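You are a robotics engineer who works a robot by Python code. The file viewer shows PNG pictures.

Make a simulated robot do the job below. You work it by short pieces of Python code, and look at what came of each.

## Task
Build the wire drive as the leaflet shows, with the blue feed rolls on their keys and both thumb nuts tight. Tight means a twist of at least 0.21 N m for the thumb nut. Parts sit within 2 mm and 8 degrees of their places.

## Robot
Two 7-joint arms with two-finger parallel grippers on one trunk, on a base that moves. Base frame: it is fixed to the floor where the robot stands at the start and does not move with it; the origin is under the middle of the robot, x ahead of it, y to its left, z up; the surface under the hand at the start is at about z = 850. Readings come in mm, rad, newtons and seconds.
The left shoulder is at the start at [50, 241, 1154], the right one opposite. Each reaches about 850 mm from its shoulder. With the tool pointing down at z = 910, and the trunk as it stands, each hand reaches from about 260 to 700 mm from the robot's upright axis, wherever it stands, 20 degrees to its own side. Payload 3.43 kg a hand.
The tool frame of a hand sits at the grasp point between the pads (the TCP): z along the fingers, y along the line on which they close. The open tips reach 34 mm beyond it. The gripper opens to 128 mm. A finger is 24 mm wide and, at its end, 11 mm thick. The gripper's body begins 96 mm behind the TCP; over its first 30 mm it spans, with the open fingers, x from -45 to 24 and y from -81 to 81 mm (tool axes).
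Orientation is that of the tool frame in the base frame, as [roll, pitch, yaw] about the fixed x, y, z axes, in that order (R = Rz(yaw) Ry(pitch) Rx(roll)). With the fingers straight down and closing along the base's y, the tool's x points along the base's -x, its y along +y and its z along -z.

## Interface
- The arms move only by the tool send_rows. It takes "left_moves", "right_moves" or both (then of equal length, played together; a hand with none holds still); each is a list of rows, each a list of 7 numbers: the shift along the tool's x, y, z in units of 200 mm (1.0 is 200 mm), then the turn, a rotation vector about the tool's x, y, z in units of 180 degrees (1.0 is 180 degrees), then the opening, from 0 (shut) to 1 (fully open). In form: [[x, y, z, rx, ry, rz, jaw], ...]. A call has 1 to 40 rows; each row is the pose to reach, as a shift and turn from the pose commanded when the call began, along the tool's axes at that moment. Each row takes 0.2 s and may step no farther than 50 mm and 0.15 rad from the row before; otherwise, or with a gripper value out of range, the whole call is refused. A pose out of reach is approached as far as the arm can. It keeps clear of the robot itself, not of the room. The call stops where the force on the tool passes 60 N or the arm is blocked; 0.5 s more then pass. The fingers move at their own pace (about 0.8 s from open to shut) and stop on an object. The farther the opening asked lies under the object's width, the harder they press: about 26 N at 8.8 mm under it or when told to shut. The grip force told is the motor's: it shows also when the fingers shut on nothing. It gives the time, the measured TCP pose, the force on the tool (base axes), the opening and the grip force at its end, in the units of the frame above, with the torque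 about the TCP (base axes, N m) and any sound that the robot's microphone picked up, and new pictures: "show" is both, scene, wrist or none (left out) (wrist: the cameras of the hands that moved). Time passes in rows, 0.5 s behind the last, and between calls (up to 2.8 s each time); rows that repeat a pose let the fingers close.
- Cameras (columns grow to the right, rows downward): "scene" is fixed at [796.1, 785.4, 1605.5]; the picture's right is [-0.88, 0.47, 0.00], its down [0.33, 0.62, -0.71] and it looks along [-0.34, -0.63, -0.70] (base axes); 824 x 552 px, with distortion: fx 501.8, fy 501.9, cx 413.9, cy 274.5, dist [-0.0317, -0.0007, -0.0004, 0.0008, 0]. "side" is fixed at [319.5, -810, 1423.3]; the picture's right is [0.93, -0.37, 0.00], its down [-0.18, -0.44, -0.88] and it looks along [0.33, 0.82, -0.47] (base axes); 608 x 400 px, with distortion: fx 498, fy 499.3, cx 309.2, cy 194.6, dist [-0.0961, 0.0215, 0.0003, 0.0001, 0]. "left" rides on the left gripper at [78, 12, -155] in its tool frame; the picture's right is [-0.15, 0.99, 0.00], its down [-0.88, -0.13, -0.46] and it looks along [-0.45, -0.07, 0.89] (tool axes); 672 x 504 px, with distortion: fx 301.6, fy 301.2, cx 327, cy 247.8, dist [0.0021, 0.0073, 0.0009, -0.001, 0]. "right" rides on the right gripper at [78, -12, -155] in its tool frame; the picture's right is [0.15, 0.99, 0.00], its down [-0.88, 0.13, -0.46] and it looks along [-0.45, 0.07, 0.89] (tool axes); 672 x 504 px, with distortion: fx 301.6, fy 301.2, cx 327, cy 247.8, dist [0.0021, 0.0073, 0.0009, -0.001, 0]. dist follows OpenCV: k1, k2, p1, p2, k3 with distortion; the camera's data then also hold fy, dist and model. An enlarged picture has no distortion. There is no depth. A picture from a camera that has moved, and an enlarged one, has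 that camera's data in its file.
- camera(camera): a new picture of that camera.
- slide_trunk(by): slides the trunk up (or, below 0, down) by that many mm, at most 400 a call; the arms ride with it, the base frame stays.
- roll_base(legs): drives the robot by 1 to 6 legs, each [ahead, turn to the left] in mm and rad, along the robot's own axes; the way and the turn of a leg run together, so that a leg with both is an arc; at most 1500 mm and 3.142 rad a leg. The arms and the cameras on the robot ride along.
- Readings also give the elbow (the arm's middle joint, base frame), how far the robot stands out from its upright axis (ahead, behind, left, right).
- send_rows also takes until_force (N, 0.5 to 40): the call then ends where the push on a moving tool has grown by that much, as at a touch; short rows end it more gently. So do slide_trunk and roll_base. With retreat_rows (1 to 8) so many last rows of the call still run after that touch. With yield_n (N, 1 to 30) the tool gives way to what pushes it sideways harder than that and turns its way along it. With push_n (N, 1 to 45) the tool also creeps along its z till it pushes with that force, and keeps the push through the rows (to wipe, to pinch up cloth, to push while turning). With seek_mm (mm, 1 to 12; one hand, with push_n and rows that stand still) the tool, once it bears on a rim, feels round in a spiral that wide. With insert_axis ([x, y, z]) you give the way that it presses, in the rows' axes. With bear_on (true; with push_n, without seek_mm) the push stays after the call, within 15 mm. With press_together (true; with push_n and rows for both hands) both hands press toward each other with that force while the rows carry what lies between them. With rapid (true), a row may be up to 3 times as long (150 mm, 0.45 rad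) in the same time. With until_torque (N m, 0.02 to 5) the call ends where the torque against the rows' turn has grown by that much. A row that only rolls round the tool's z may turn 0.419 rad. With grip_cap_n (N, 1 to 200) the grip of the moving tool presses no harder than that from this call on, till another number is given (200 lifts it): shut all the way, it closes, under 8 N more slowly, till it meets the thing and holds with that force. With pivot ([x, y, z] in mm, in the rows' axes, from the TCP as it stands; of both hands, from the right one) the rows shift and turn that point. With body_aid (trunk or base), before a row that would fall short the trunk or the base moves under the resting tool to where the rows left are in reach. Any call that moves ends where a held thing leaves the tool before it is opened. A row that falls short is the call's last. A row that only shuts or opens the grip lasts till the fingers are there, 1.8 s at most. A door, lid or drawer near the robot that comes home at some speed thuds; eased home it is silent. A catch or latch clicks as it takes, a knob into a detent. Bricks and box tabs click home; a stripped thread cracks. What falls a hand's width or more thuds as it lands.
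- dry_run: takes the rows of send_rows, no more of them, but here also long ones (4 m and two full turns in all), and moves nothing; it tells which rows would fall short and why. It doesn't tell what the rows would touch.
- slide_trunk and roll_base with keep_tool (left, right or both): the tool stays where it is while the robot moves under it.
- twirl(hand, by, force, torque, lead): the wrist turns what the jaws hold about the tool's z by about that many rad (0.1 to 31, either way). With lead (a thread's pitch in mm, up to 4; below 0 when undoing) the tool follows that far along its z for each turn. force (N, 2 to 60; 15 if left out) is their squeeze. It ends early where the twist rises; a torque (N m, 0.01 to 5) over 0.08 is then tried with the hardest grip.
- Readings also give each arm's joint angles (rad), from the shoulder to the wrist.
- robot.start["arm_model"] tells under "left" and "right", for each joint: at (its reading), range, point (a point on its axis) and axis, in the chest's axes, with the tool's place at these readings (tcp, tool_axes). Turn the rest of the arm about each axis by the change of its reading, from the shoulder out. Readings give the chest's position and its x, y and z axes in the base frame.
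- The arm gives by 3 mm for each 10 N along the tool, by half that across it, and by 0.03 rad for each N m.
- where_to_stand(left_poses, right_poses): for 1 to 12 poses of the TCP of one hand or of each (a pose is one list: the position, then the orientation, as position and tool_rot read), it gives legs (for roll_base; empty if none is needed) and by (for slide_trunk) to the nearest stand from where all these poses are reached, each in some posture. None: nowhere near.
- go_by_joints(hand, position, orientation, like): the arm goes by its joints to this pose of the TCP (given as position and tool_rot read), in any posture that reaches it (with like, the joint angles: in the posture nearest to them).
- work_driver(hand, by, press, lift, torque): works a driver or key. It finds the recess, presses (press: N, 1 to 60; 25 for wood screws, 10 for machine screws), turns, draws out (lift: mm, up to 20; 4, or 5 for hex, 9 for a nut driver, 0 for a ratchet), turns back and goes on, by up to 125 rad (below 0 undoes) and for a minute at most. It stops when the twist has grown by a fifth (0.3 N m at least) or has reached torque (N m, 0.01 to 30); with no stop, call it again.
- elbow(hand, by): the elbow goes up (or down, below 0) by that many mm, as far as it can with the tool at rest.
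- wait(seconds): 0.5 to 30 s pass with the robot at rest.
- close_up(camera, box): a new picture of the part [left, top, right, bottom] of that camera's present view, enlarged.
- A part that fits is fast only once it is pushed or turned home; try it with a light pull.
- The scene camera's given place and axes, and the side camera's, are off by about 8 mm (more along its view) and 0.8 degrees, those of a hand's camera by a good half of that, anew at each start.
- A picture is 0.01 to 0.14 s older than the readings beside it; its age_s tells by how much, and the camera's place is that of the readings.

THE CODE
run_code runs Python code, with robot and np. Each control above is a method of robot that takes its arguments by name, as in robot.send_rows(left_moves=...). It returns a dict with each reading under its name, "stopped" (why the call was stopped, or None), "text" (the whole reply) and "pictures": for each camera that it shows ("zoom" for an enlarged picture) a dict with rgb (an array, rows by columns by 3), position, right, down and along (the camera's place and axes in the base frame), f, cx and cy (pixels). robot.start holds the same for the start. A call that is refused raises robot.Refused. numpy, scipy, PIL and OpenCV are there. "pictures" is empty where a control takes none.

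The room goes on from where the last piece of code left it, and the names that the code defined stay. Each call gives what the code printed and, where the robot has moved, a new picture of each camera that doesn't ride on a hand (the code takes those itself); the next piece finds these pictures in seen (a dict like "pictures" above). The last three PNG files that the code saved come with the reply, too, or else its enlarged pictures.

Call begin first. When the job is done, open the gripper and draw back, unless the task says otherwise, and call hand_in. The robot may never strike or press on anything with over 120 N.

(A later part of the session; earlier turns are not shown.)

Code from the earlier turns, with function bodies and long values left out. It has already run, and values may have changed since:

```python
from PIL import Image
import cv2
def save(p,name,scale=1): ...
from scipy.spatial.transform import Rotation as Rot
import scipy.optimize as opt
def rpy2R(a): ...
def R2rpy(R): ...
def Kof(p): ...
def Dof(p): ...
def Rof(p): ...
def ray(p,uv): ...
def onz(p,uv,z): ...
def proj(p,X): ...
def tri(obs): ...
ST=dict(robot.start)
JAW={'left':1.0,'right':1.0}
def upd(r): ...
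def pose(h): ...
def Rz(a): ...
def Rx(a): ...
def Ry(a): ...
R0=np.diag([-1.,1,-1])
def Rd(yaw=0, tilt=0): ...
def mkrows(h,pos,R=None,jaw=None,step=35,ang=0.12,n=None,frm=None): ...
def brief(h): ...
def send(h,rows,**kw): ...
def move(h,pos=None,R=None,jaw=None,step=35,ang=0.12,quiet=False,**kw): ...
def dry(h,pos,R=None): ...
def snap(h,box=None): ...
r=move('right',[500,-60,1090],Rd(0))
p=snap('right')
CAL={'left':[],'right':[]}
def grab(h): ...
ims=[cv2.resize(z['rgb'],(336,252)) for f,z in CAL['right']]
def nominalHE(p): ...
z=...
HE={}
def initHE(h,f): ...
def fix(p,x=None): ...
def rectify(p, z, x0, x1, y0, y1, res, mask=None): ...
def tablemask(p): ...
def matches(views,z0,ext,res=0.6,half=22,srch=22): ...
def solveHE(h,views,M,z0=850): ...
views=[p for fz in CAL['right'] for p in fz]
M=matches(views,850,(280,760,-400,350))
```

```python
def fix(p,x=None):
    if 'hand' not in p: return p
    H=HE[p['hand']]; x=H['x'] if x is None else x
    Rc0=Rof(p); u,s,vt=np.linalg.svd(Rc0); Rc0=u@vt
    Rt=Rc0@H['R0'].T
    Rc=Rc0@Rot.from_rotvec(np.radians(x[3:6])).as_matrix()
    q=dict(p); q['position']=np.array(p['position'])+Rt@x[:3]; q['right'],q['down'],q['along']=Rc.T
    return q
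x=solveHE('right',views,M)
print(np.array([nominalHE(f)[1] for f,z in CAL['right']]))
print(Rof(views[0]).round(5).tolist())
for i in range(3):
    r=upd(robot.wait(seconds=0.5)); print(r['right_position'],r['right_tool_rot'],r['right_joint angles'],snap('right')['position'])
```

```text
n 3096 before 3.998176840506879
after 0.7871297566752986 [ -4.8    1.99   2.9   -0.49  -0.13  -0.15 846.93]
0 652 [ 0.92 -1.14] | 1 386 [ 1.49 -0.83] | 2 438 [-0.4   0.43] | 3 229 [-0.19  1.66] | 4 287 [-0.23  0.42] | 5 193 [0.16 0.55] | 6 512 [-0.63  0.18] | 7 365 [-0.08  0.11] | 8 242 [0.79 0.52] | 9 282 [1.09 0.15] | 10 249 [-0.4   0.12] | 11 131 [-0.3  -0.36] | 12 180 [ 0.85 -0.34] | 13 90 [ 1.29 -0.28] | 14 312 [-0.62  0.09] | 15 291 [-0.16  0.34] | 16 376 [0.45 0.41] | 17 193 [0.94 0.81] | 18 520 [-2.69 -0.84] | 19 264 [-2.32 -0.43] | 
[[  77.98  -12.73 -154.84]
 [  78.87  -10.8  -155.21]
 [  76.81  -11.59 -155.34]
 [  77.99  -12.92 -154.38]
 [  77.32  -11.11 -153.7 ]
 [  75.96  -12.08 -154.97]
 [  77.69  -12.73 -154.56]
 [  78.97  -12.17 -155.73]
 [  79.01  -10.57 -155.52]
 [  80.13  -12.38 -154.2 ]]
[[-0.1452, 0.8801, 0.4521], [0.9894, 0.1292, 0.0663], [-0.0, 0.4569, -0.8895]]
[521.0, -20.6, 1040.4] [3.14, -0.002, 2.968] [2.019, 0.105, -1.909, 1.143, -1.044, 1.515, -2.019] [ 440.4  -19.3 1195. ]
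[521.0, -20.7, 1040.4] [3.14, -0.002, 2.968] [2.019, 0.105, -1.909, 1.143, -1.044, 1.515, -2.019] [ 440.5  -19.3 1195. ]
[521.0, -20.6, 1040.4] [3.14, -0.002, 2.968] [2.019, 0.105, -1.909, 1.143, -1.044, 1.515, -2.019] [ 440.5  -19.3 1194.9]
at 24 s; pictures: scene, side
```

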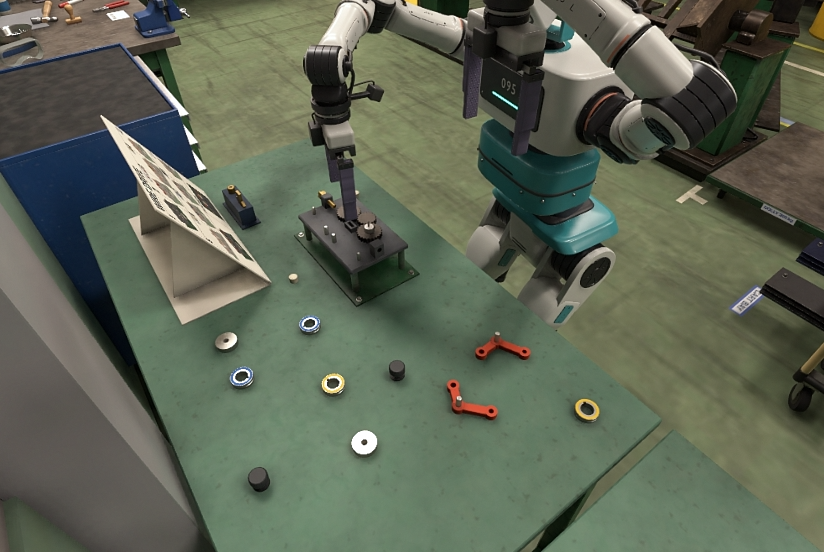

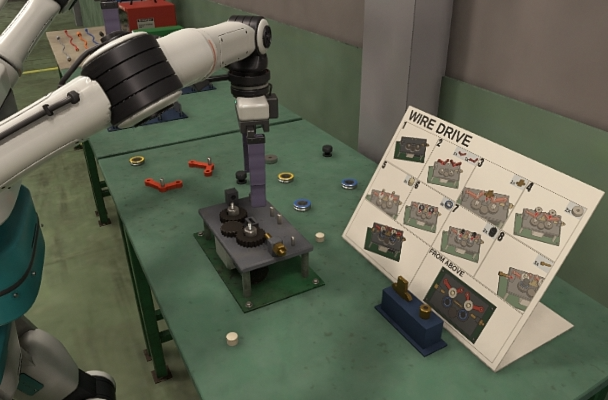

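```python
NOM={}
def nomfromspec(h):
    s=-1 if h=='right' else 1
    t=np.array([78,12*s,-155.]); Rs=[nominalHE(f)[0] for f,z in CAL[h]]
    return Rot.from_matrix(Rs).mean().as_matrix(),t
HE['right']['R0'],HE['right']['t0']=nomfromspec('right')
PIX=0.0
def Kof(p):
    return np.array([[p['f'],0,p['cx']-PIX],[0,p.get('fy',p['f']),p['cy']-PIX],[0,0,1.]])
def ortho(R):
    u,s,vt=np.linalg.svd(R); return u@vt
def fusedtool(p):
    H=HE[p['hand']]
    Rt2=ortho(Rof(p))@H['R0'].T
    R=ortho(Rt2+p['tR'])
    t2=np.array(p['position'])-R@H['t0']
    return (t2+p['tp'])/2,R
def fix(p,x=None,d=None):
    if 'hand' not in p or p.get('fixed'): return p
    H=HE[p['hand']]; x=H['x'] if x is None else x
    t,R=fusedtool(p)
    if d is None: d=p.get('delta')
    if d is not None: t=t+d[:3]; R=Rot.from_rotvec(np.radians(d[3:6])).as_matrix()@R
    Rc=R@H['R0']@Rot.from_rotvec(np.radians(x[3:6])).as_matrix()
    q=dict(p); q['position']=t+R@(H['t0']+x[:3]); q['right'],q['down'],q['along']=Rc.T; q['fixed']=True; q['ft'],q['fR']=t,R
    return q
def BA(h,views,M,grp,z0=850,fixz=False):
    I=np.array([m[0] for m in M]);J=np.array([m[1] for m in M])
    def nrm(p,uv): return np.r_[cv2.undistortPoints(np.array(uv,float).reshape(-1,1,2),Kof(p),Dof(p)).ravel(),1]
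    A=np.array([nrm(views[m[0]],m[2]) for m in M]);B=np.array([nrm(views[m[1]],m[3]) for m in M])
    fs=np.array([p['f'] for p in views]); G=max(grp)+1
    def res(x,raw=False):
        D=x[8:].reshape(G,6)
        q=[fix(p,x,D[g]) for p,g in zip(views,grp)]; Rs=np.array([Rof(p) for p in q]); os=np.array([p['position'] for p in q])
        def hit(I,A):
            A=A+np.c_[x[7]/fs[I],x[7]/fs[I],0*I]
            d=np.einsum('nij,nj->ni',Rs[I],A); o=os[I]; return (o+d*((x[6]-o[:,2])/d[:,2])[:,None])[:,:2]
        e=(hit(I,A)-hit(J,B)).ravel()
        if raw: return e
        e=e/0.6; e=np.sign(e)*np.sqrt(np.log1p(4*e*e)/4)
        return np.r_[e,(D/np.array([.4,.4,.4,.1,.1,.1])).ravel(),x[:3]/4,x[3:6]/0.5,(x[6]-z0)/(0.05 if fixz else 5)]
    x0=np.r_[HE[h]['x'],z0,0,np.zeros(6*G)]
    s=opt.least_squares(res,x0,diff_step=None,x_scale=1.0)
    cov=np.linalg.inv(s.jac.T@s.jac)
    print('med',np.median(np.abs(res(s.x,True))),'HE,z,pix',s.x[:8],'sd',np.sqrt(np.diag(cov))[:8]); print(s.x[8:].reshape(G,6))
    return s.x
xb=BA('right',views,M,[i//2 for i in range(len(views))])
```

```text
med 0.13541779290210343 HE,z,pix [ -4.87   0.71   1.5   -0.45  -0.02  -0.15 849.33   0.62] sd [0.27 0.28 0.88 0.04 0.06 0.08 0.78 0.02]
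[[-0.05 -0.07 -0.46  0.01 -0.01 -0.  ]
 [-0.15 -0.41 -0.35  0.01  0.05  0.01]
 [-0.11 -0.02 -0.13 -0.    0.01 -0.03]
 [-0.04 -0.02 -0.1   0.03  0.03 -0.04]
 [-0.23  0.03  0.12 -0.    0.08  0.08]
 [ 0.31 -0.2  -0.13 -0.11  0.01  0.04]
 [-0.57  0.17  0.64  0.01 -0.02  0.01]
 [ 0.37 -0.13  0.34  0.01 -0.04  0.03]
 [-0.17  0.24  0.17  0.01  0.06 -0.06]
 [ 0.64  0.41 -0.08  0.03 -0.01 -0.02]]
at 24 s; pictures: none, as the robot has not moved
```

```python
PIX=0.5
for p in views: p.pop('delta',None)
xb=BA('right',views,M,[i//2 for i in range(len(views))],fixz=True)
HE['right']['x']=xb[:6].copy()
for i,p in enumerate(views): p['delta']=xb[8:].reshape(-1,6)[i//2]
V=[fix(z) for f,z in CAL['right']]
def gridcrop(p,box,scale,step=10):
    l,t,r,b=box
    im=cv2.resize(p['rgb'][t:b,l:r],None,fx=scale,fy=scale,interpolation=cv2.INTER_CUBIC).copy()
    for u in range((l//step+1)*step,r,step):
        x=int((u-l+0.5)*scale); cv2.line(im,(x,0),(x,6),(255,0,0),1)
        if u%(step*5)==0: cv2.putText(im,str(u),(x-10,18),0,0.4,(255,0,0),1)
    for v in range((t//step+1)*step,b,step):
        y=int((v-t+0.5)*scale); cv2.line(im,(0,y),(6,y),(255,0,0),1)
        if v%(step*5)==0: cv2.putText(im,str(v),(8,y+4),0,0.4,(255,0,0),1)
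    return im
save(V[9],'a.png',2); save(V[4],'b.png',2); save(V[8],'c.png',2)
```

```text
med 0.1359228137062587 HE,z,pix [ -4.89   0.68   0.92  -0.44  -0.03  -0.14 850.     0.12] sd [0.27 0.28 0.56 0.04 0.06 0.08 0.05 0.02]
[[-0.07 -0.06 -0.46  0.01 -0.   -0.  ]
 [-0.2  -0.43 -0.36  0.01  0.06  0.01]
 [-0.26 -0.02 -0.12  0.    0.02 -0.04]
 [-0.05 -0.04 -0.1   0.02  0.03 -0.04]
 [-0.21 -0.03  0.11 -0.01  0.08  0.07]
 [ 0.3  -0.11 -0.09 -0.1   0.01  0.04]
 [-0.6   0.19  0.68  0.01 -0.02  0.01]
 [ 0.46 -0.1   0.39  0.01 -0.04  0.03]
 [ 0.01  0.2   0.21  0.01  0.06 -0.06]
 [ 0.62  0.4  -0.08  0.03 -0.01 -0.02]]
at 24 s; pictures: a.png, b.png, c.png
```

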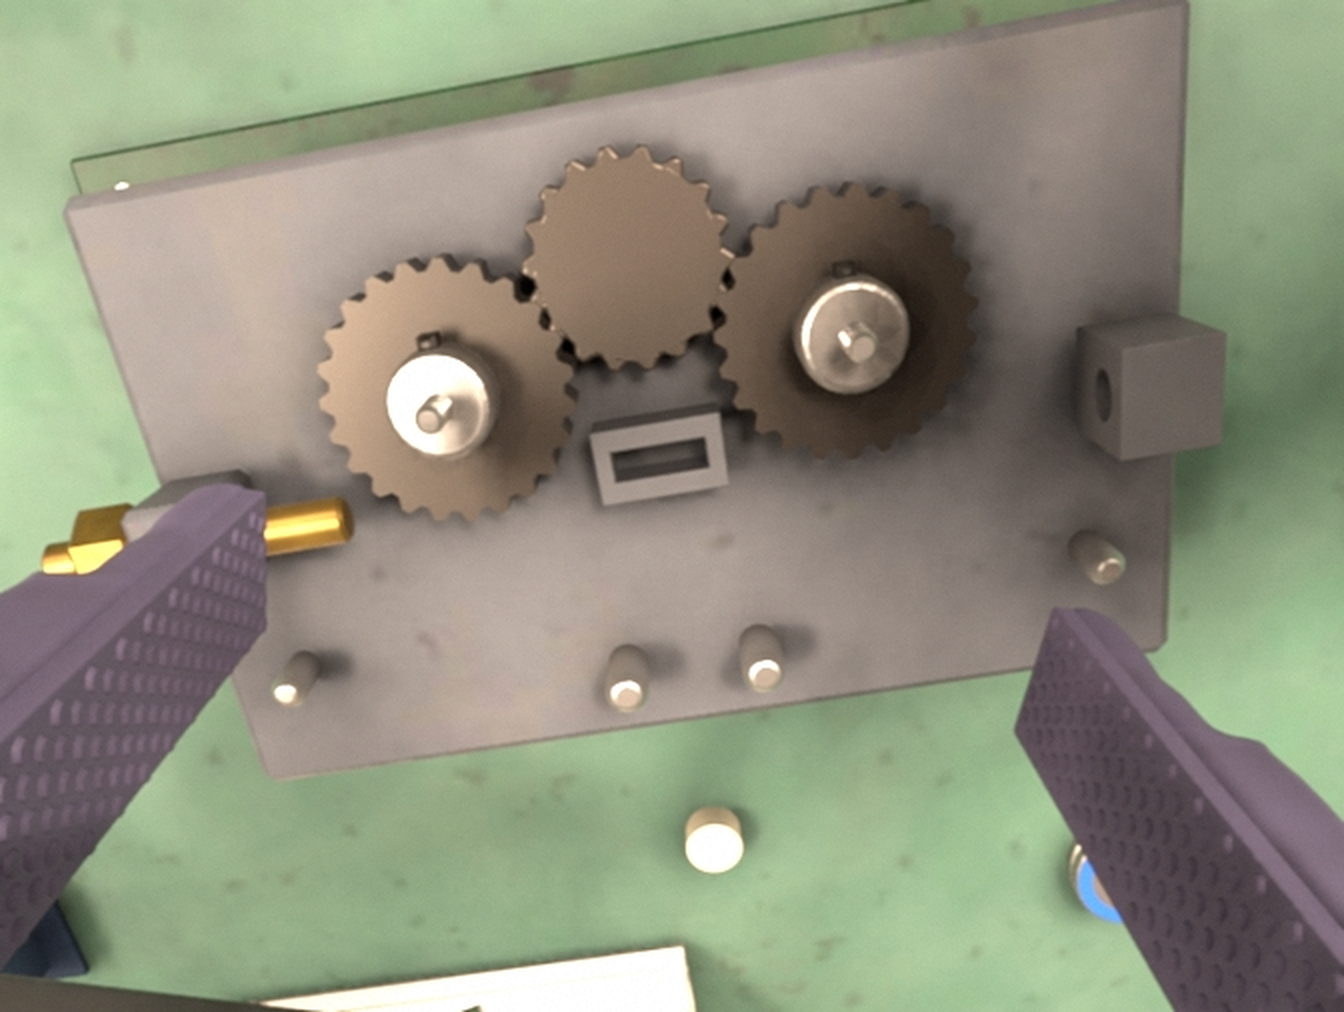

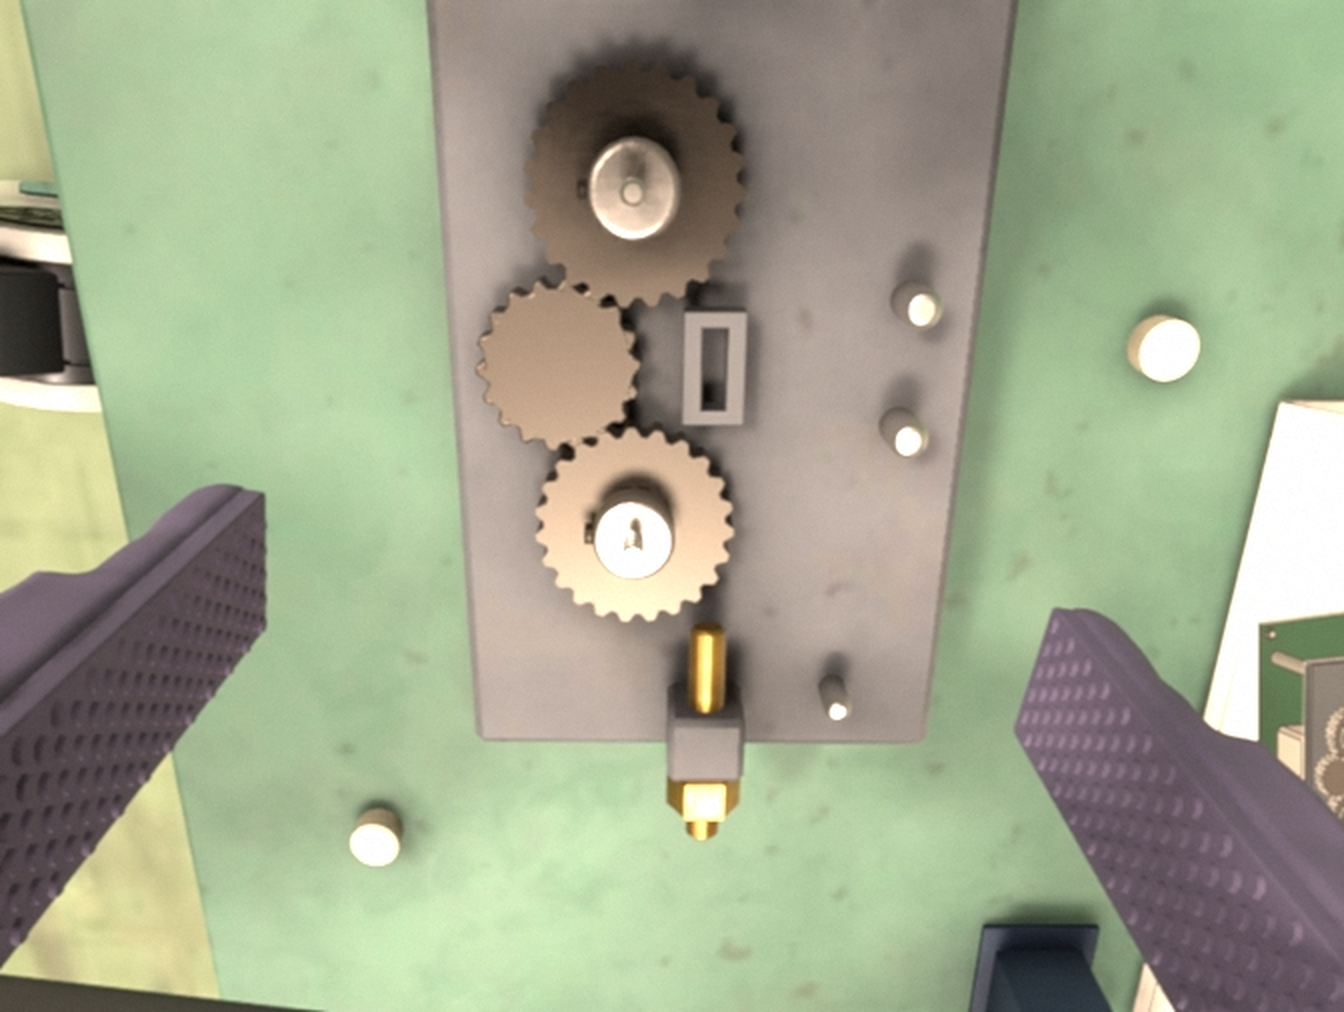

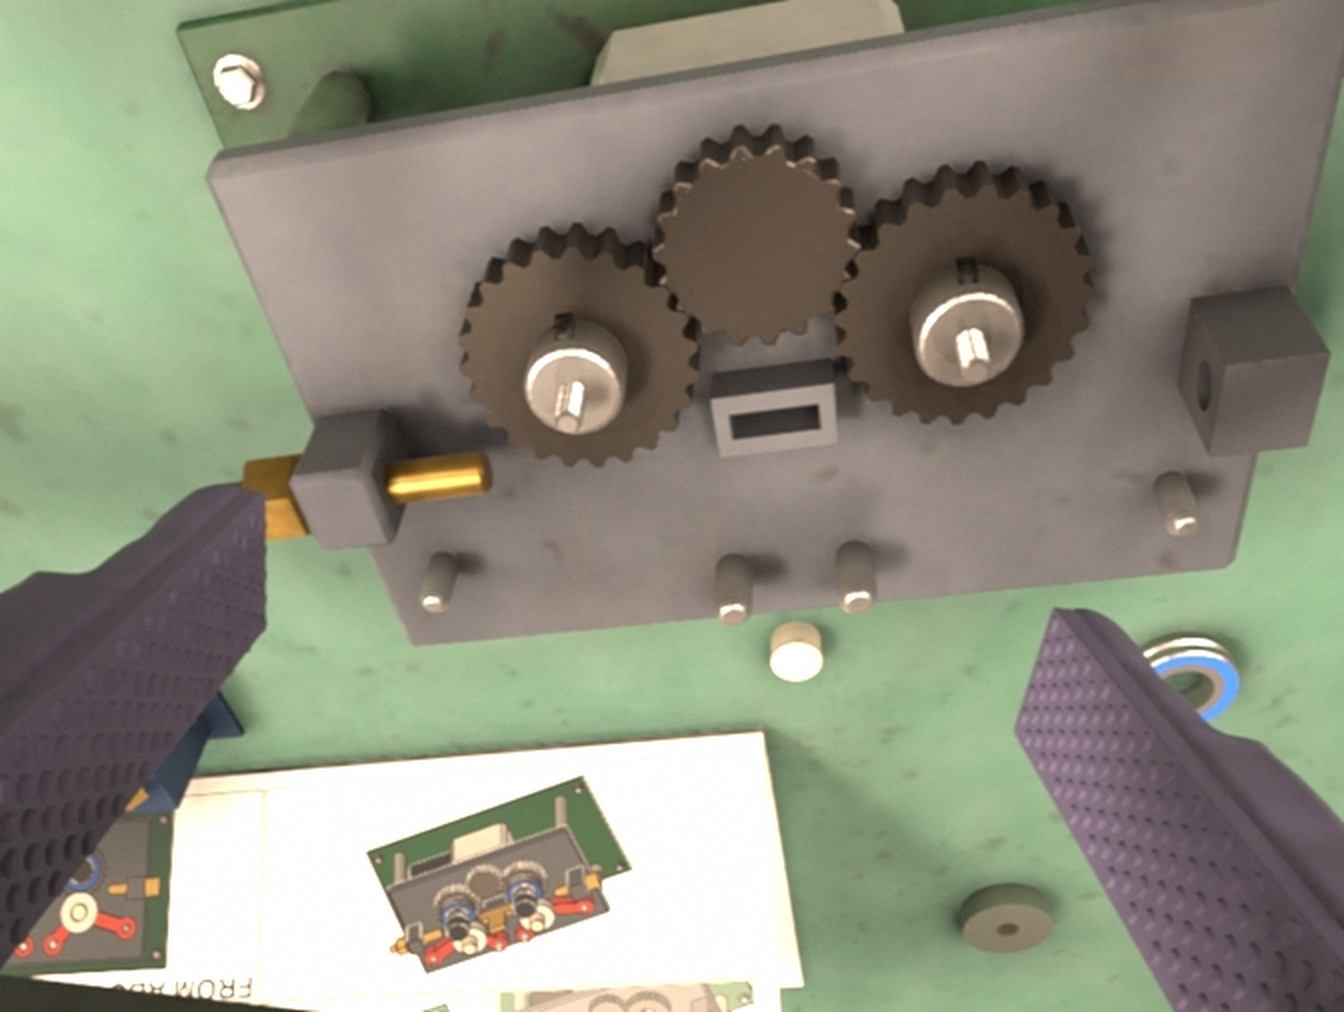

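```python
picks={
's1':{9:(590,433),4:(685,424),8:(711,400)},'s2':{9:(721,413),4:(687,311),8:(834,384)},'s3':{9:(728,485),4:(747,312),8:(837,441)},'s4':{9:(603,504),4:(744,424),8:(720,457)},
'studR':{9:(429,417),8:(567,422)},'studL':{9:(861,347),4:(632,193),8:(975,368)},
'oR':{9:(287,692),4:(838,710),8:(432,604)},'iR':{9:(627,697),4:(907,440),8:(734,615)},'iL':{9:(765,674),4:(922,309),8:(858,601)},'oL':{9:(1108,569),8:(1183,526)},
'b1':{9:(1121,349),8:(1215,371)},'b2':{9:(1225,333),8:(1327,353)},'b3':{9:(1220,444),8:(1307,444)},'b4':{9:(1121,459),8:(1211,454)},
'hubR':{9:(438,404),4:(633,539),8:(574,391)},'hubL':{9:(855,338),4:(633,193),8:(967,338)},
'pc1':{9:(68,213),4:(481,738),8:(211,181)},'pc4':{9:(273,777),4:(922,741),8:(413,644)},'hole':{9:(1103,395),8:(1203,386)},
'cap1':{9:(714,846),4:(1166,348),8:(796,659)}}
F={}
for k,v in picks.items():
    F[k],e=tri([(V[i],np.array(uv)/2-0.25) for i,uv in v.items()]); print(k,F[k],np.round(e,2))
d=F['oL']-F['oR']; print(np.degrees(np.arctan2(-d[0],d[1])),np.linalg.norm(d))
d=F['hubL']-F['hubR']; print(np.degrees(np.arctan2(-d[0],d[1])),np.linalg.norm(d))
```

```text
s1 [505.31 -35.06 936.59] [0.42 0.28 0.16]
s2 [501.61  -7.19 936.37] [0.22 0.11 0.17]
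s3 [516.95  -5.43 935.76] [0.19 0.22 0.07]
s4 [520.82 -32.95 936.25] [0.29 0.18 0.13]
studR [495.52 -64.56 961.37] [0.18 0.18]
studL [484.79  18.47 959.24] [0.22 0.26 0.06]
oR [ 561.62 -108.21  942.7 ] [0.32 0.21 0.35]
iR [562.5  -29.   945.84] [0.55 0.41 0.18]
iL [558.58   2.57 944.39] [0.17 0.17 0.09]
oL [536.2   77.81 942.51] [0.18 0.18]
b1 [487.02  67.47 957.08] [0.85 0.85]
b2 [485.05  88.93 953.78] [0.21 0.21]
b3 [506.55  92.55 953.2 ] [0.03 0.03]
b4 [509.11  73.25 953.05] [0.12 0.12]
hubR [495.92 -64.57 948.27] [0.34 0.29 0.15]
hubL [484.8   18.43 947.71] [0.56 0.3  0.28]
pc1 [ 459.25 -140.6   926.54] [0.45 0.33 0.15]
pc4 [ 594.59 -123.38  922.72] [0.51 0.3  0.22]
hole [498.2   70.89 943.81] [0.06 0.06]
cap1 [656.99  -5.8  861.09] [0.38 0.57 0.25]
7.7813205655356015 187.74737462461633
7.6266139157378445 83.73898544887253
at 24 s; pictures: none, as the robot has not moved
```

```python
move('right',[500,-40,1100],Rd(0),quiet=True)
move('right',[420,-300,1120],Rd(-20))
r=move('left',[420,300,1100],Rd(0)); print(r['text'])
grab('left')
for pos,yaw,tilt in [([400,350,1000],0,0),([460,380,1020],50,0),([470,400,1000],90,0),([450,350,1020],-40,0),([480,400,980],10,20),([480,400,1040],10,-20),([600,300,1000],20,10),([600,200,1020],-20,15),([520,330,1050],70,-15)]:
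    move('left',pos,Rd(yaw,tilt)); grab('left'); 
ims=[cv2.resize(f['rgb'],(336,252)) for f,z in CAL['left']]
while len(ims)%4: ims.append(ims[0]*0)
Image.fromarray(np.vstack([np.hstack(ims[i:i+4]) for i in range(0,len(ims),4)])).save('a.png')
```

```text
right p [ 419.7 -298.1 1119.5] rpy [-179.91    0.29  160.26] F [0.7, 0.8, -0.3] M [0.01, -0.02, -0.01] open 127.8 grip 0.1 stop None t 27.0
left p [ 420.5  300.2 1100.8] rpy [-179.91   -0.11 -179.97] F [-0.8, -0.3, 0.2] M [0.0, 0.0, -0.02] open 128.1 grip 0.1 stop None t 28.6
time: 28.6
left_position: [420.5, 300.2, 1100.8]
left_tool_rot: [-3.14, -0.002, -3.141]
left_ft_force: [-0.8, -0.3, 0.2]
left_moment: [0.0, 0.0, -0.02]
left_opening: 128.1
left_gripper_force: 0.1
left_joint angles: [2.176, 1.002, -1.766, 1.768, 1.957, -1.819, 0.784]
left_elbow: [201.8, 490.6, 1257.3]
right_position: [419.9, -297.8, 1119.4]
right_tool_rot: [-3.138, 0.005, 2.797]
right_ft_force: [-0.7, -0.3, 0.0]
right_moment: [0.02, -0.01, 0.02]
right_opening: 127.8
right_gripper_force: 0.0
right_joint angles: [2.372, 0.949, -1.977, 1.74, -1.094, 1.759, -2.056]
right_elbow: [192.4, -480.1, 1290.0]
left joints allow a turn about the tool's z of: [3.84, -2.269]
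trunk travel left (down, up): [-325.0, 76.0]
robot x, y, heading: [-1.4, 0.5, 0.003]
stands out: [469.0, 280.0, 558.0, 553.0]
chest position: [0.0, -0.4, 1155.7]
chest axes: [[1.0, 0.0, 0.0001], [0.0, 1.0, 0.0], [-0.0001, 0.0, 1.0]]
left p [401.  349.4 999. ] rpy [-179.91    0.   -179.97] F [-0.3, 1.1, -0.4] M [-0.02, -0.01, 0.01] open 128.1 grip 0.0 stop None t 30.3
left p [ 459.1  381.2 1022.1] rpy [-179.97    0.06 -130.12] F [0.0, 0.7, -0.7] M [-0.03, -0.01, 0.02] open 128.1 grip 0.0 stop None t 32.9
left p [471.  400.1 999.5] rpy [179.91  -0.11 -89.84] F [-0.6, -0.6, 0.0] M [-0.02, 0.02, 0.0] open 128.1 grip 0.0 stop None t 34.9
left p [ 450.7  349.7 1018.8] rpy [179.74   0.06 139.8 ] F [0.1, 0.1, -0.7] M [0.01, -0.02, 0.01] open 128.1 grip 0.0 stop None t 39.5
left p [478.7 398.9 980.1] rpy [-179.91   20.   -170.23] F [0.4, 0.3, -0.7] M [0.01, 0.01, 0.02] open 128.1 grip 0.0 stop None t 42.1
left p [ 478.5  401.4 1040.8] rpy [-179.85  -20.23 -169.94] F [0.0, -0.6, 0.0] M [0.02, 0.02, -0.02] open 128.1 grip 0.1 stop None t 44.2
left p [ 600.6  299.1 1000.4] rpy [ 179.79    9.97 -159.8 ] F [-0.2, 0.0, -0.6] M [0.06, -0.01, 0.01] open 128.1 grip 0.0 stop None t 46.1
left p [ 600.6  199.9 1018.9] rpy [179.97  15.13 159.8 ] F [0.3, -0.7, -0.9] M [0.0, 0.01, 0.0] open 128.1 grip 0.1 stop None t 48.2
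left p [ 520.6  330.4 1049.7] rpy [ 179.97  -15.01 -109.95] F [-0.4, -0.3, -0.4] M [-0.02, -0.02, 0.03] open 128.1 grip 0.0 stop None t 51.9
at 52 s; pictures: scene, side, a.png
```

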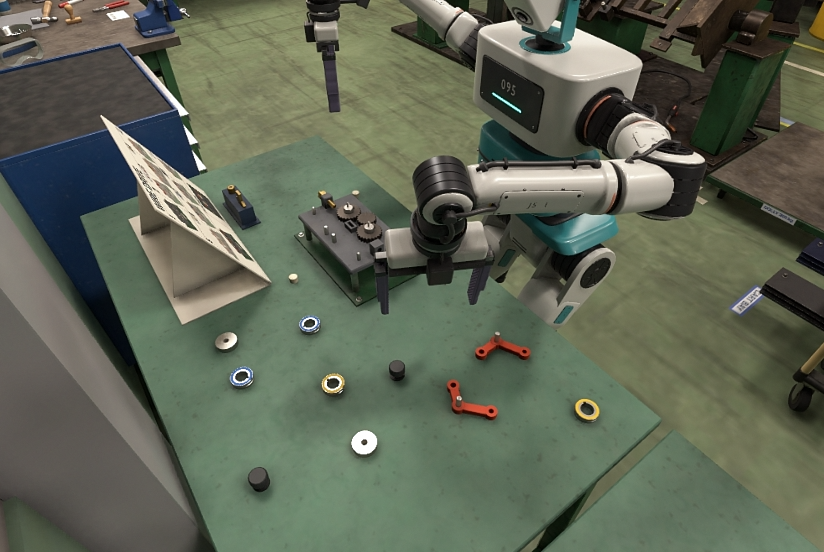

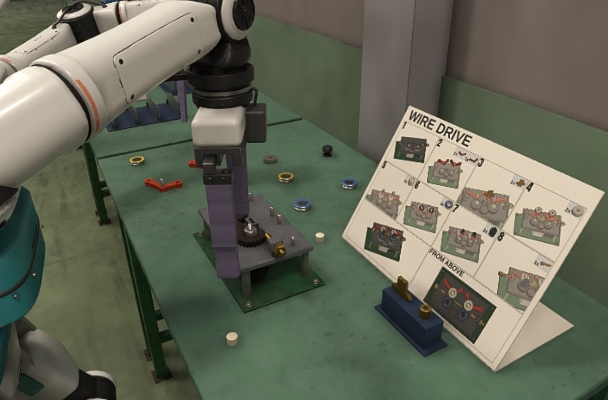

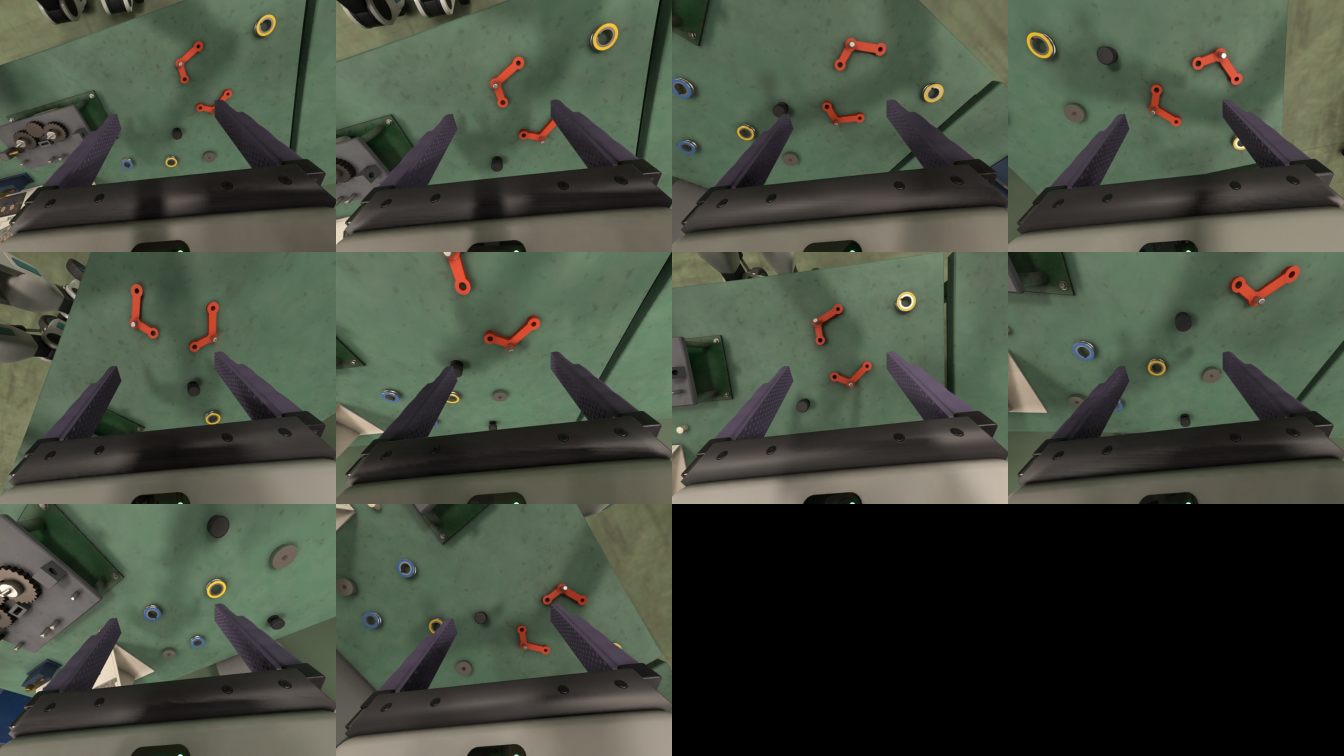

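```python
HE['left']={'x':np.zeros(6)}
HE['left']['R0'],HE['left']['t0']=nomfromspec('left')
viewsL=[p for fz in CAL['left'] for p in fz]
ML=matches(viewsL,850,(280,860,50,620))
xl=BA('left',viewsL,ML,[i//2 for i in range(len(viewsL))],fixz=True)
HE['left']['x']=xl[:6].copy()
for i,p in enumerate(viewsL): p['delta']=xl[8:].reshape(-1,6)[i//2]
VL=[fix(z) for f,z in CAL['left']]; VLf=[fix(f) for f,z in CAL['left']]
def topview(p,z,c,half=50,res=0.125,grid=10,Rm=None,marks=(),gain=1.0):
    # picture: up = +x (away from robot), left = +y ; labels in base (or Rm-rotated local) mm
    p=fix(p); c=np.array(c,float)[:2]
    if np.isscalar(half): half=(half,half)
    if Rm is not None:
        q=dict(p); O,Rr=Rm; q['position']=Rr.T@(np.array(p['position'])-O)
        for k in('right','down','along'): q[k]=Rr.T@p[k]
        p=q
    im=rectify(p,z,c[0]-half[0],c[0]+half[0]+res/2,c[1]-half[1],c[1]+half[1]+res/2,res)[::-1,::-1]
    im=np.ascontiguousarray(np.clip(255*(im/255.)**(1/gain),0,255).astype(np.uint8))
    H,W=im.shape[:2]
    def px(x,y): return int(round((c[1]+half[1]-y)/res)),int(round((c[0]+half[0]-x)/res))
    if grid:
        gx=np.arange(np.ceil((c[0]-half[0])/grid)*grid,c[0]+half[0],grid); gy=np.arange(np.ceil((c[1]-half[1])/grid)*grid,c[1]+half[1],grid)
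        for x in gx:
            cv2.putText(im,'%d'%x,(1,px(x,0)[1]+4),0,0.4,(255,255,0),1)
            for y in gy: cv2.circle(im,px(x,y),1,(255,255,0),-1)
        for y in gy: cv2.putText(im,'%d'%y,(px(0,y)[0]-12,11),0,0.4,(255,255,0),1)
    for m in marks:
        u,v=(c[1]+half[1]-m[1])/res,(c[0]+half[0]-m[0])/res
        cv2.circle(im,(int(u*16),int(v*16)),int(m[2]/res*16),(0,255,255),1,cv2.LINE_AA,4)
    return im
def out(im,name='a.png'): Image.fromarray(im).save(name)
out(np.hstack([topview(VL[1],858,(385,355),60,0.2),topview(VL[2],858,(385,355),60,0.2)]),'a.png')
out(np.hstack([topview(VL[5],858,(505,425),60,0.2),topview(VL[3],858,(505,425),60,0.2)]),'b.png')
```

```text
med 0.1106198992367382 HE,z,pix [  3.2   -1.97   2.85   0.3   -0.29  -0.12 850.     0.11] sd [0.24 0.26 0.42 0.04 0.05 0.07 0.05 0.02]
[[ 0.42  0.06  0.07 -0.03 -0.03 -0.03]
 [ 0.22  0.36 -0.16 -0.02 -0.01 -0.01]
 [ 0.21 -0.17 -0.43 -0.08 -0.03 -0.02]
 [-0.21 -0.48 -0.3  -0.05  0.01 -0.  ]
 [-0.84  0.3  -0.06  0.    0.05 -0.04]
 [-0.42  0.52  0.03  0.03  0.01  0.03]
 [ 0.62 -0.53 -0.28  0.03 -0.1  -0.01]
 [ 0.23  0.02  0.17  0.01 -0.06  0.05]
 [-0.05 -0.15  0.52  0.12  0.03 -0.03]
 [-0.17  0.07  0.17  0.    0.01  0.1 ]]
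at 52 s; pictures: a.png, b.png
```

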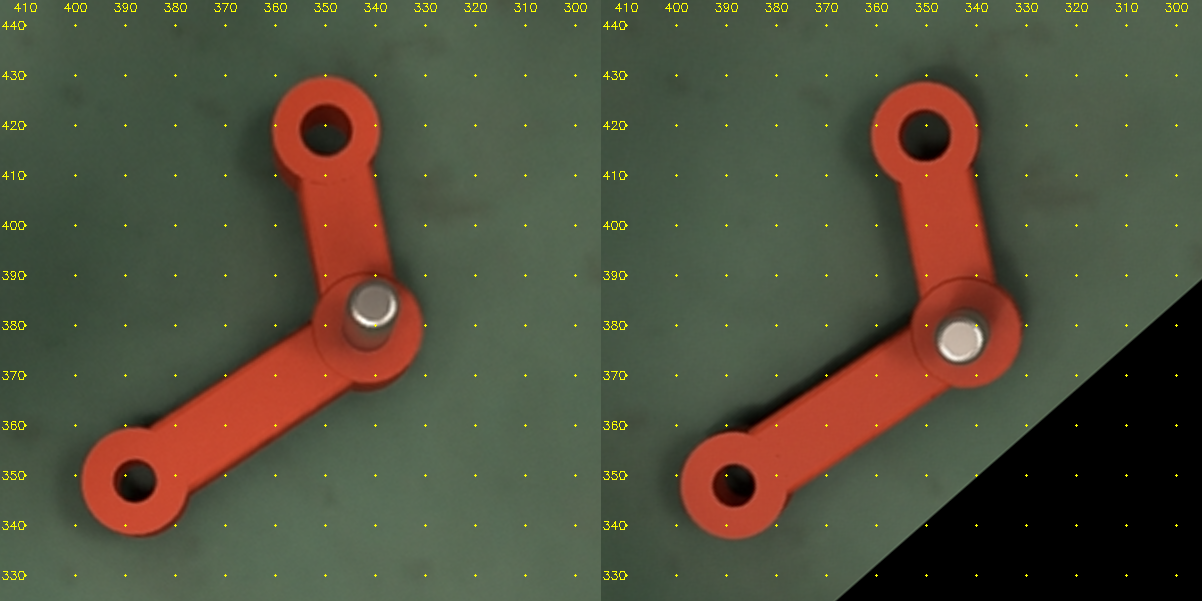

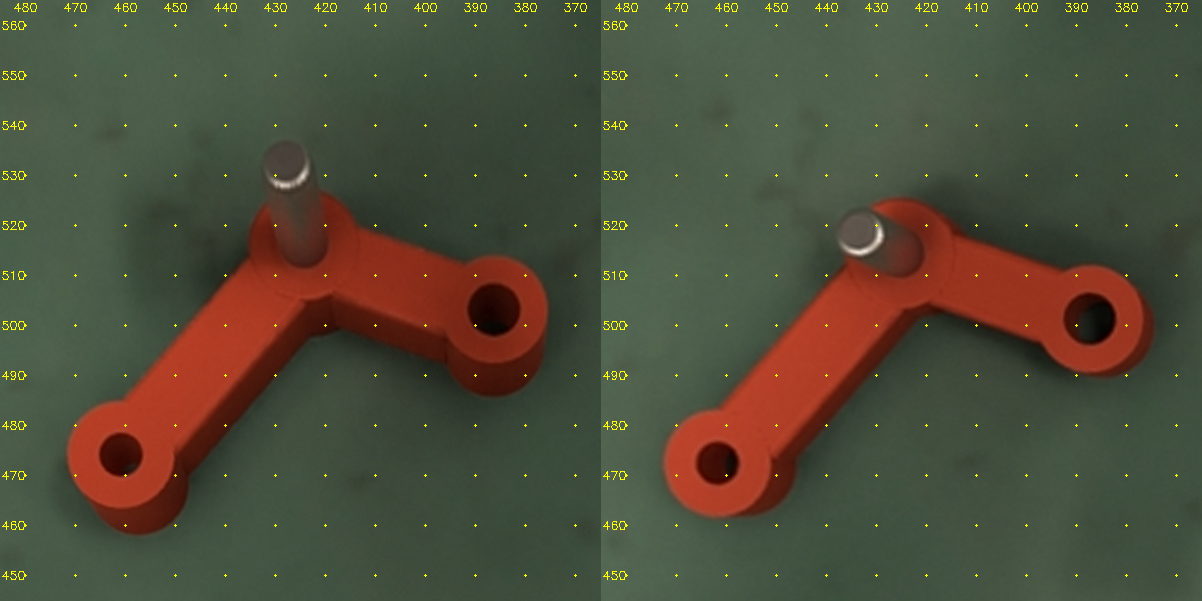

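```python
def triz(obs):
    return tri([(fix(p),proj(fix(p),[xy[0],xy[1],z])) for p,z,xy in obs])
print(triz([(VL[1],858,(384.2,340.3)),(VL[2],858,(377,343.3))]))
print(triz([(VL[5],858,(533,427.7)),(VL[3],858,(519,433.3))]))
def sample(img,uv):
    uv=uv.astype(np.float32); sh=uv.shape[:-1]
    o=cv2.remap(img,uv[...,0].reshape(-1,sh[-1]),uv[...,1].reshape(-1,sh[-1]),cv2.INTER_LINEAR,borderMode=cv2.BORDER_REPLICATE)
    return o.reshape(sh+(-1,))
def prep(p):
    if '_f' not in p: p['_f']=cv2.GaussianBlur(np.sqrt(p['rgb'].astype(np.float32)),(0,0),1.0)
    return p['_f']
def edgepts(p,P,N,w,ns=41,sign=0):
    # P,N: 3D points and normals; returns pixel positions of strongest edge and strength
    s=np.linspace(-w,w,ns)
    X=P[:,None,:]+s[None,:,None]*N[:,None,:]
    uv=proj(p,X.reshape(-1,3)).reshape(len(P),ns,2)
    a=sample(prep(p),uv); gr=np.gradient(a,axis=1)
    g=np.linalg.norm(gr,axis=2) if sign==0 else np.maximum(sign*gr.sum(2),0)
    g=g*(1-0.4*(s/w)**2)
    k=g.argmax(1); ok=(k>0)&(k<ns-1); kk=np.clip(k,1,ns-2); ii=np.arange(len(P))
    den=g[ii,kk-1]-2*g[ii,kk]+g[ii,kk+1]; dk=np.where(np.abs(den)>1e-9,0.5*(g[ii,kk-1]-g[ii,kk+1])/np.where(np.abs(den)>1e-9,den,1),0)
    ss=s[kk]+dk*(s[1]-s[0]); Q=P+ss[:,None]*N
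    U=proj(p,Q).reshape(-1,2); H,W=p['rgb'].shape[:2]
    ok&=(U[:,0]>2)&(U[:,0]<W-3)&(U[:,1]>2)&(U[:,1]<H-3)
    return U[ok],g[ii,kk][ok],ok
def fitcircle(vs,c,r,w=1.5,fz=True,fr=True,arc=(0,360),sign=0,it=3,verbose=True):
    vs=[fix(p) for p in vs]; x=np.r_[c,r].astype(float)
    th=np.radians(np.linspace(arc[0],arc[1],72,endpoint=False)); N=np.c_[np.cos(th),np.sin(th),0*th]
    free=[0,1]+([2] if fz else [])+([3] if fr else [])
    for k in range(it):
        E=[edgepts(p,x[:3]+x[3]*N,N,w if k==0 else max(0.6,w/2),sign=sign) for p in vs]
        D=[(np.array(p['position']),ray(p,e[0]),np.sqrt(np.minimum(e[1]/np.median(e[1]),1))) for p,e in zip(vs,E) if len(e[0])>5]
        def res(y):
            xx=x.copy(); xx[free]=y
            return np.concatenate([wt*(np.linalg.norm((o+d*((xx[2]-o[2])/d[:,2])[:,None])[:,:2]-xx[:2],axis=1)-xx[3]) for o,d,wt in D])
        s=opt.least_squares(res,x[free],loss='cauchy',f_scale=0.1); x[free]=s.x
    if verbose: print('circle',x,'medres %.2f'%np.median(np.abs(s.fun)),len(s.fun))
    return x
A_big=fitcircle([VL[1],VL[2],VL[3],VL[4],VL[6]],[417.5,350.3,863],5.1)
A_sm=fitcircle([VL[1],VL[2],VL[3],VL[4],VL[6]],[348.5,388,863],4.2)
B_big=fitcircle([VL[2],VL[3],VL[4],VL[5],VL[6]],[500.5,386,863],5.1)
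B_sm=fitcircle([VL[2],VL[3],VL[4],VL[5],VL[6]],[472,459.5,863],4.2)
print(np.linalg.norm((A_big-A_sm)[:2]),np.linalg.norm((B_big-B_sm)[:2]))
fitcircle([VL[1],VL[2],VL[3],VL[4],VL[6]],A_big[:3],10.5)
for nm,r_ in [('hubR',10.5),('hubL',10.5)]:
    fitcircle([V[0],V[1],V[4],V[8],V[9]],F[nm],r_)
```

```text
(array([378.75, 341.92, 882.61]), [0.011081870183219954, 0.011081870183278894])
(array([514.06, 423.62, 882.78]), [0.044608385837634906, 0.044608385837691354])
circle [417.74 350.06 861.93   5.03] medres 0.07 360
circle [348.55 387.79 862.     4.12] medres 0.06 360
circle [500.68 386.33 862.01   5.02] medres 0.06 360
circle [472.15 459.75 861.97   4.15] medres 0.06 360
78.81032421318378 78.76782557177039
circle [417.69 350.06 862.05  10.59] medres 0.06 357
circle [496.19 -64.74 948.32  10.34] medres 0.09 360
circle [484.99  18.75 947.97  10.55] medres 0.09 360
at 52 s; pictures: none, as the robot has not moved
```

```python
PY=7.65; PO=np.array([511.25,-20.15,0]); PR=Rz(PY); PL=(PO,PR)
def P2B(a,b,z): return PO+PR@np.array([a,b,z],float)
def B2P(X): return PR.T@(np.array(X,float)[:3]-PO)
for k in F: print(k,B2P(F[k]))
move('left',[500,250,1080],Rd(0))
dry('left',[530,0,1030],Rd(-135))
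r=move('left',[530,0,1030],Rd(-135)); print(r['text'])
upd(robot.wait(seconds=0.5))
p=snap('left'); save(p,'a.png',1.5)
G1=[snap('left',[190,90,460,290])]
save(G1[0],'b.png',2)
```

```text
s1 [ -7.87 -13.98 936.59]
s2 [ -7.83  14.13 936.37]
s3 [  7.61  13.83 935.76]
s4 [  7.78 -13.96 936.25]
studR [-21.5  -41.92 961.37]
studL [-21.08  41.79 959.24]
oR [ 38.2  -93.98 942.7 ]
iR [ 49.62 -15.59 945.84]
iL [ 49.94  16.22 944.39]
oL [ 37.77  93.76 942.51]
b1 [-12.35  90.07 957.08]
b2 [-11.45 111.59 953.78]
b3 [ 10.34 112.32 953.2 ]
b4 [ 10.32  92.85 953.05]
hubR [-21.11 -41.98 948.27]
hubL [-21.08  41.76 947.71]
pc1 [ -67.58 -112.46  926.54]
pc4 [  68.85 -113.4   922.72]
hole [ -0.82  91.97 943.81]
cap1 [146.36  -5.18 861.09]
left p [ 500.7  250.4 1081. ] rpy [ 179.85    0.11 -179.91] F [-0.5, 0.5, -0.1] M [-0.06, 0.01, 0.0] open 128.1 grip 0.0 stop None t 55.0
every row is in reach
left p [ 528.9   -1.7 1027.5] rpy [-179.62    0.     44.92] F [-0.6, -0.6, 0.6] M [-0.01, 0.01, 0.0] open 128.1 grip 0.1 stop None t 59.4
time: 59.4
left_position: [528.9, -1.7, 1027.5]
left_tool_rot: [-3.135, 0.0, 0.784]
left_ft_force: [-0.6, -0.6, 0.6]
left_moment: [-0.01, 0.01, 0.0]
left_opening: 128.1
left_gripper_force: 0.1
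left_joint angles: [1.815, 0.047, -1.6, 1.031, 1.794, -1.686, -1.365]
left_elbow: [350.2, 236.2, 1225.9]
right_position: [419.9, -298.4, 1119.1]
right_tool_rot: [-3.137, 0.006, 2.798]
right_ft_force: [-0.6, -0.2, 0.4]
right_moment: [0.02, -0.02, 0.01]
right_opening: 127.8
right_gripper_force: 0.0
right_joint angles: [2.375, 0.948, -1.976, 1.735, -1.091, 1.765, -2.059]
right_elbow: [189.1, -483.4, 1288.2]
left joints allow a turn about the tool's z of: [1.571, -4.712]
trunk travel left (down, up): [-325.0, 76.0]
robot x, y, heading: [-1.4, 0.5, 0.003]
stands out: [616.0, 280.0, 298.0, 553.0]
chest position: [-0.6, -0.2, 1152.6]
chest axes: [[1.0, 0.0, 0.0], [0.0, 1.0, 0.0001], [0.0, -0.0001, 1.0]]
at 60 s; pictures: scene, side, a.png, b.png
```

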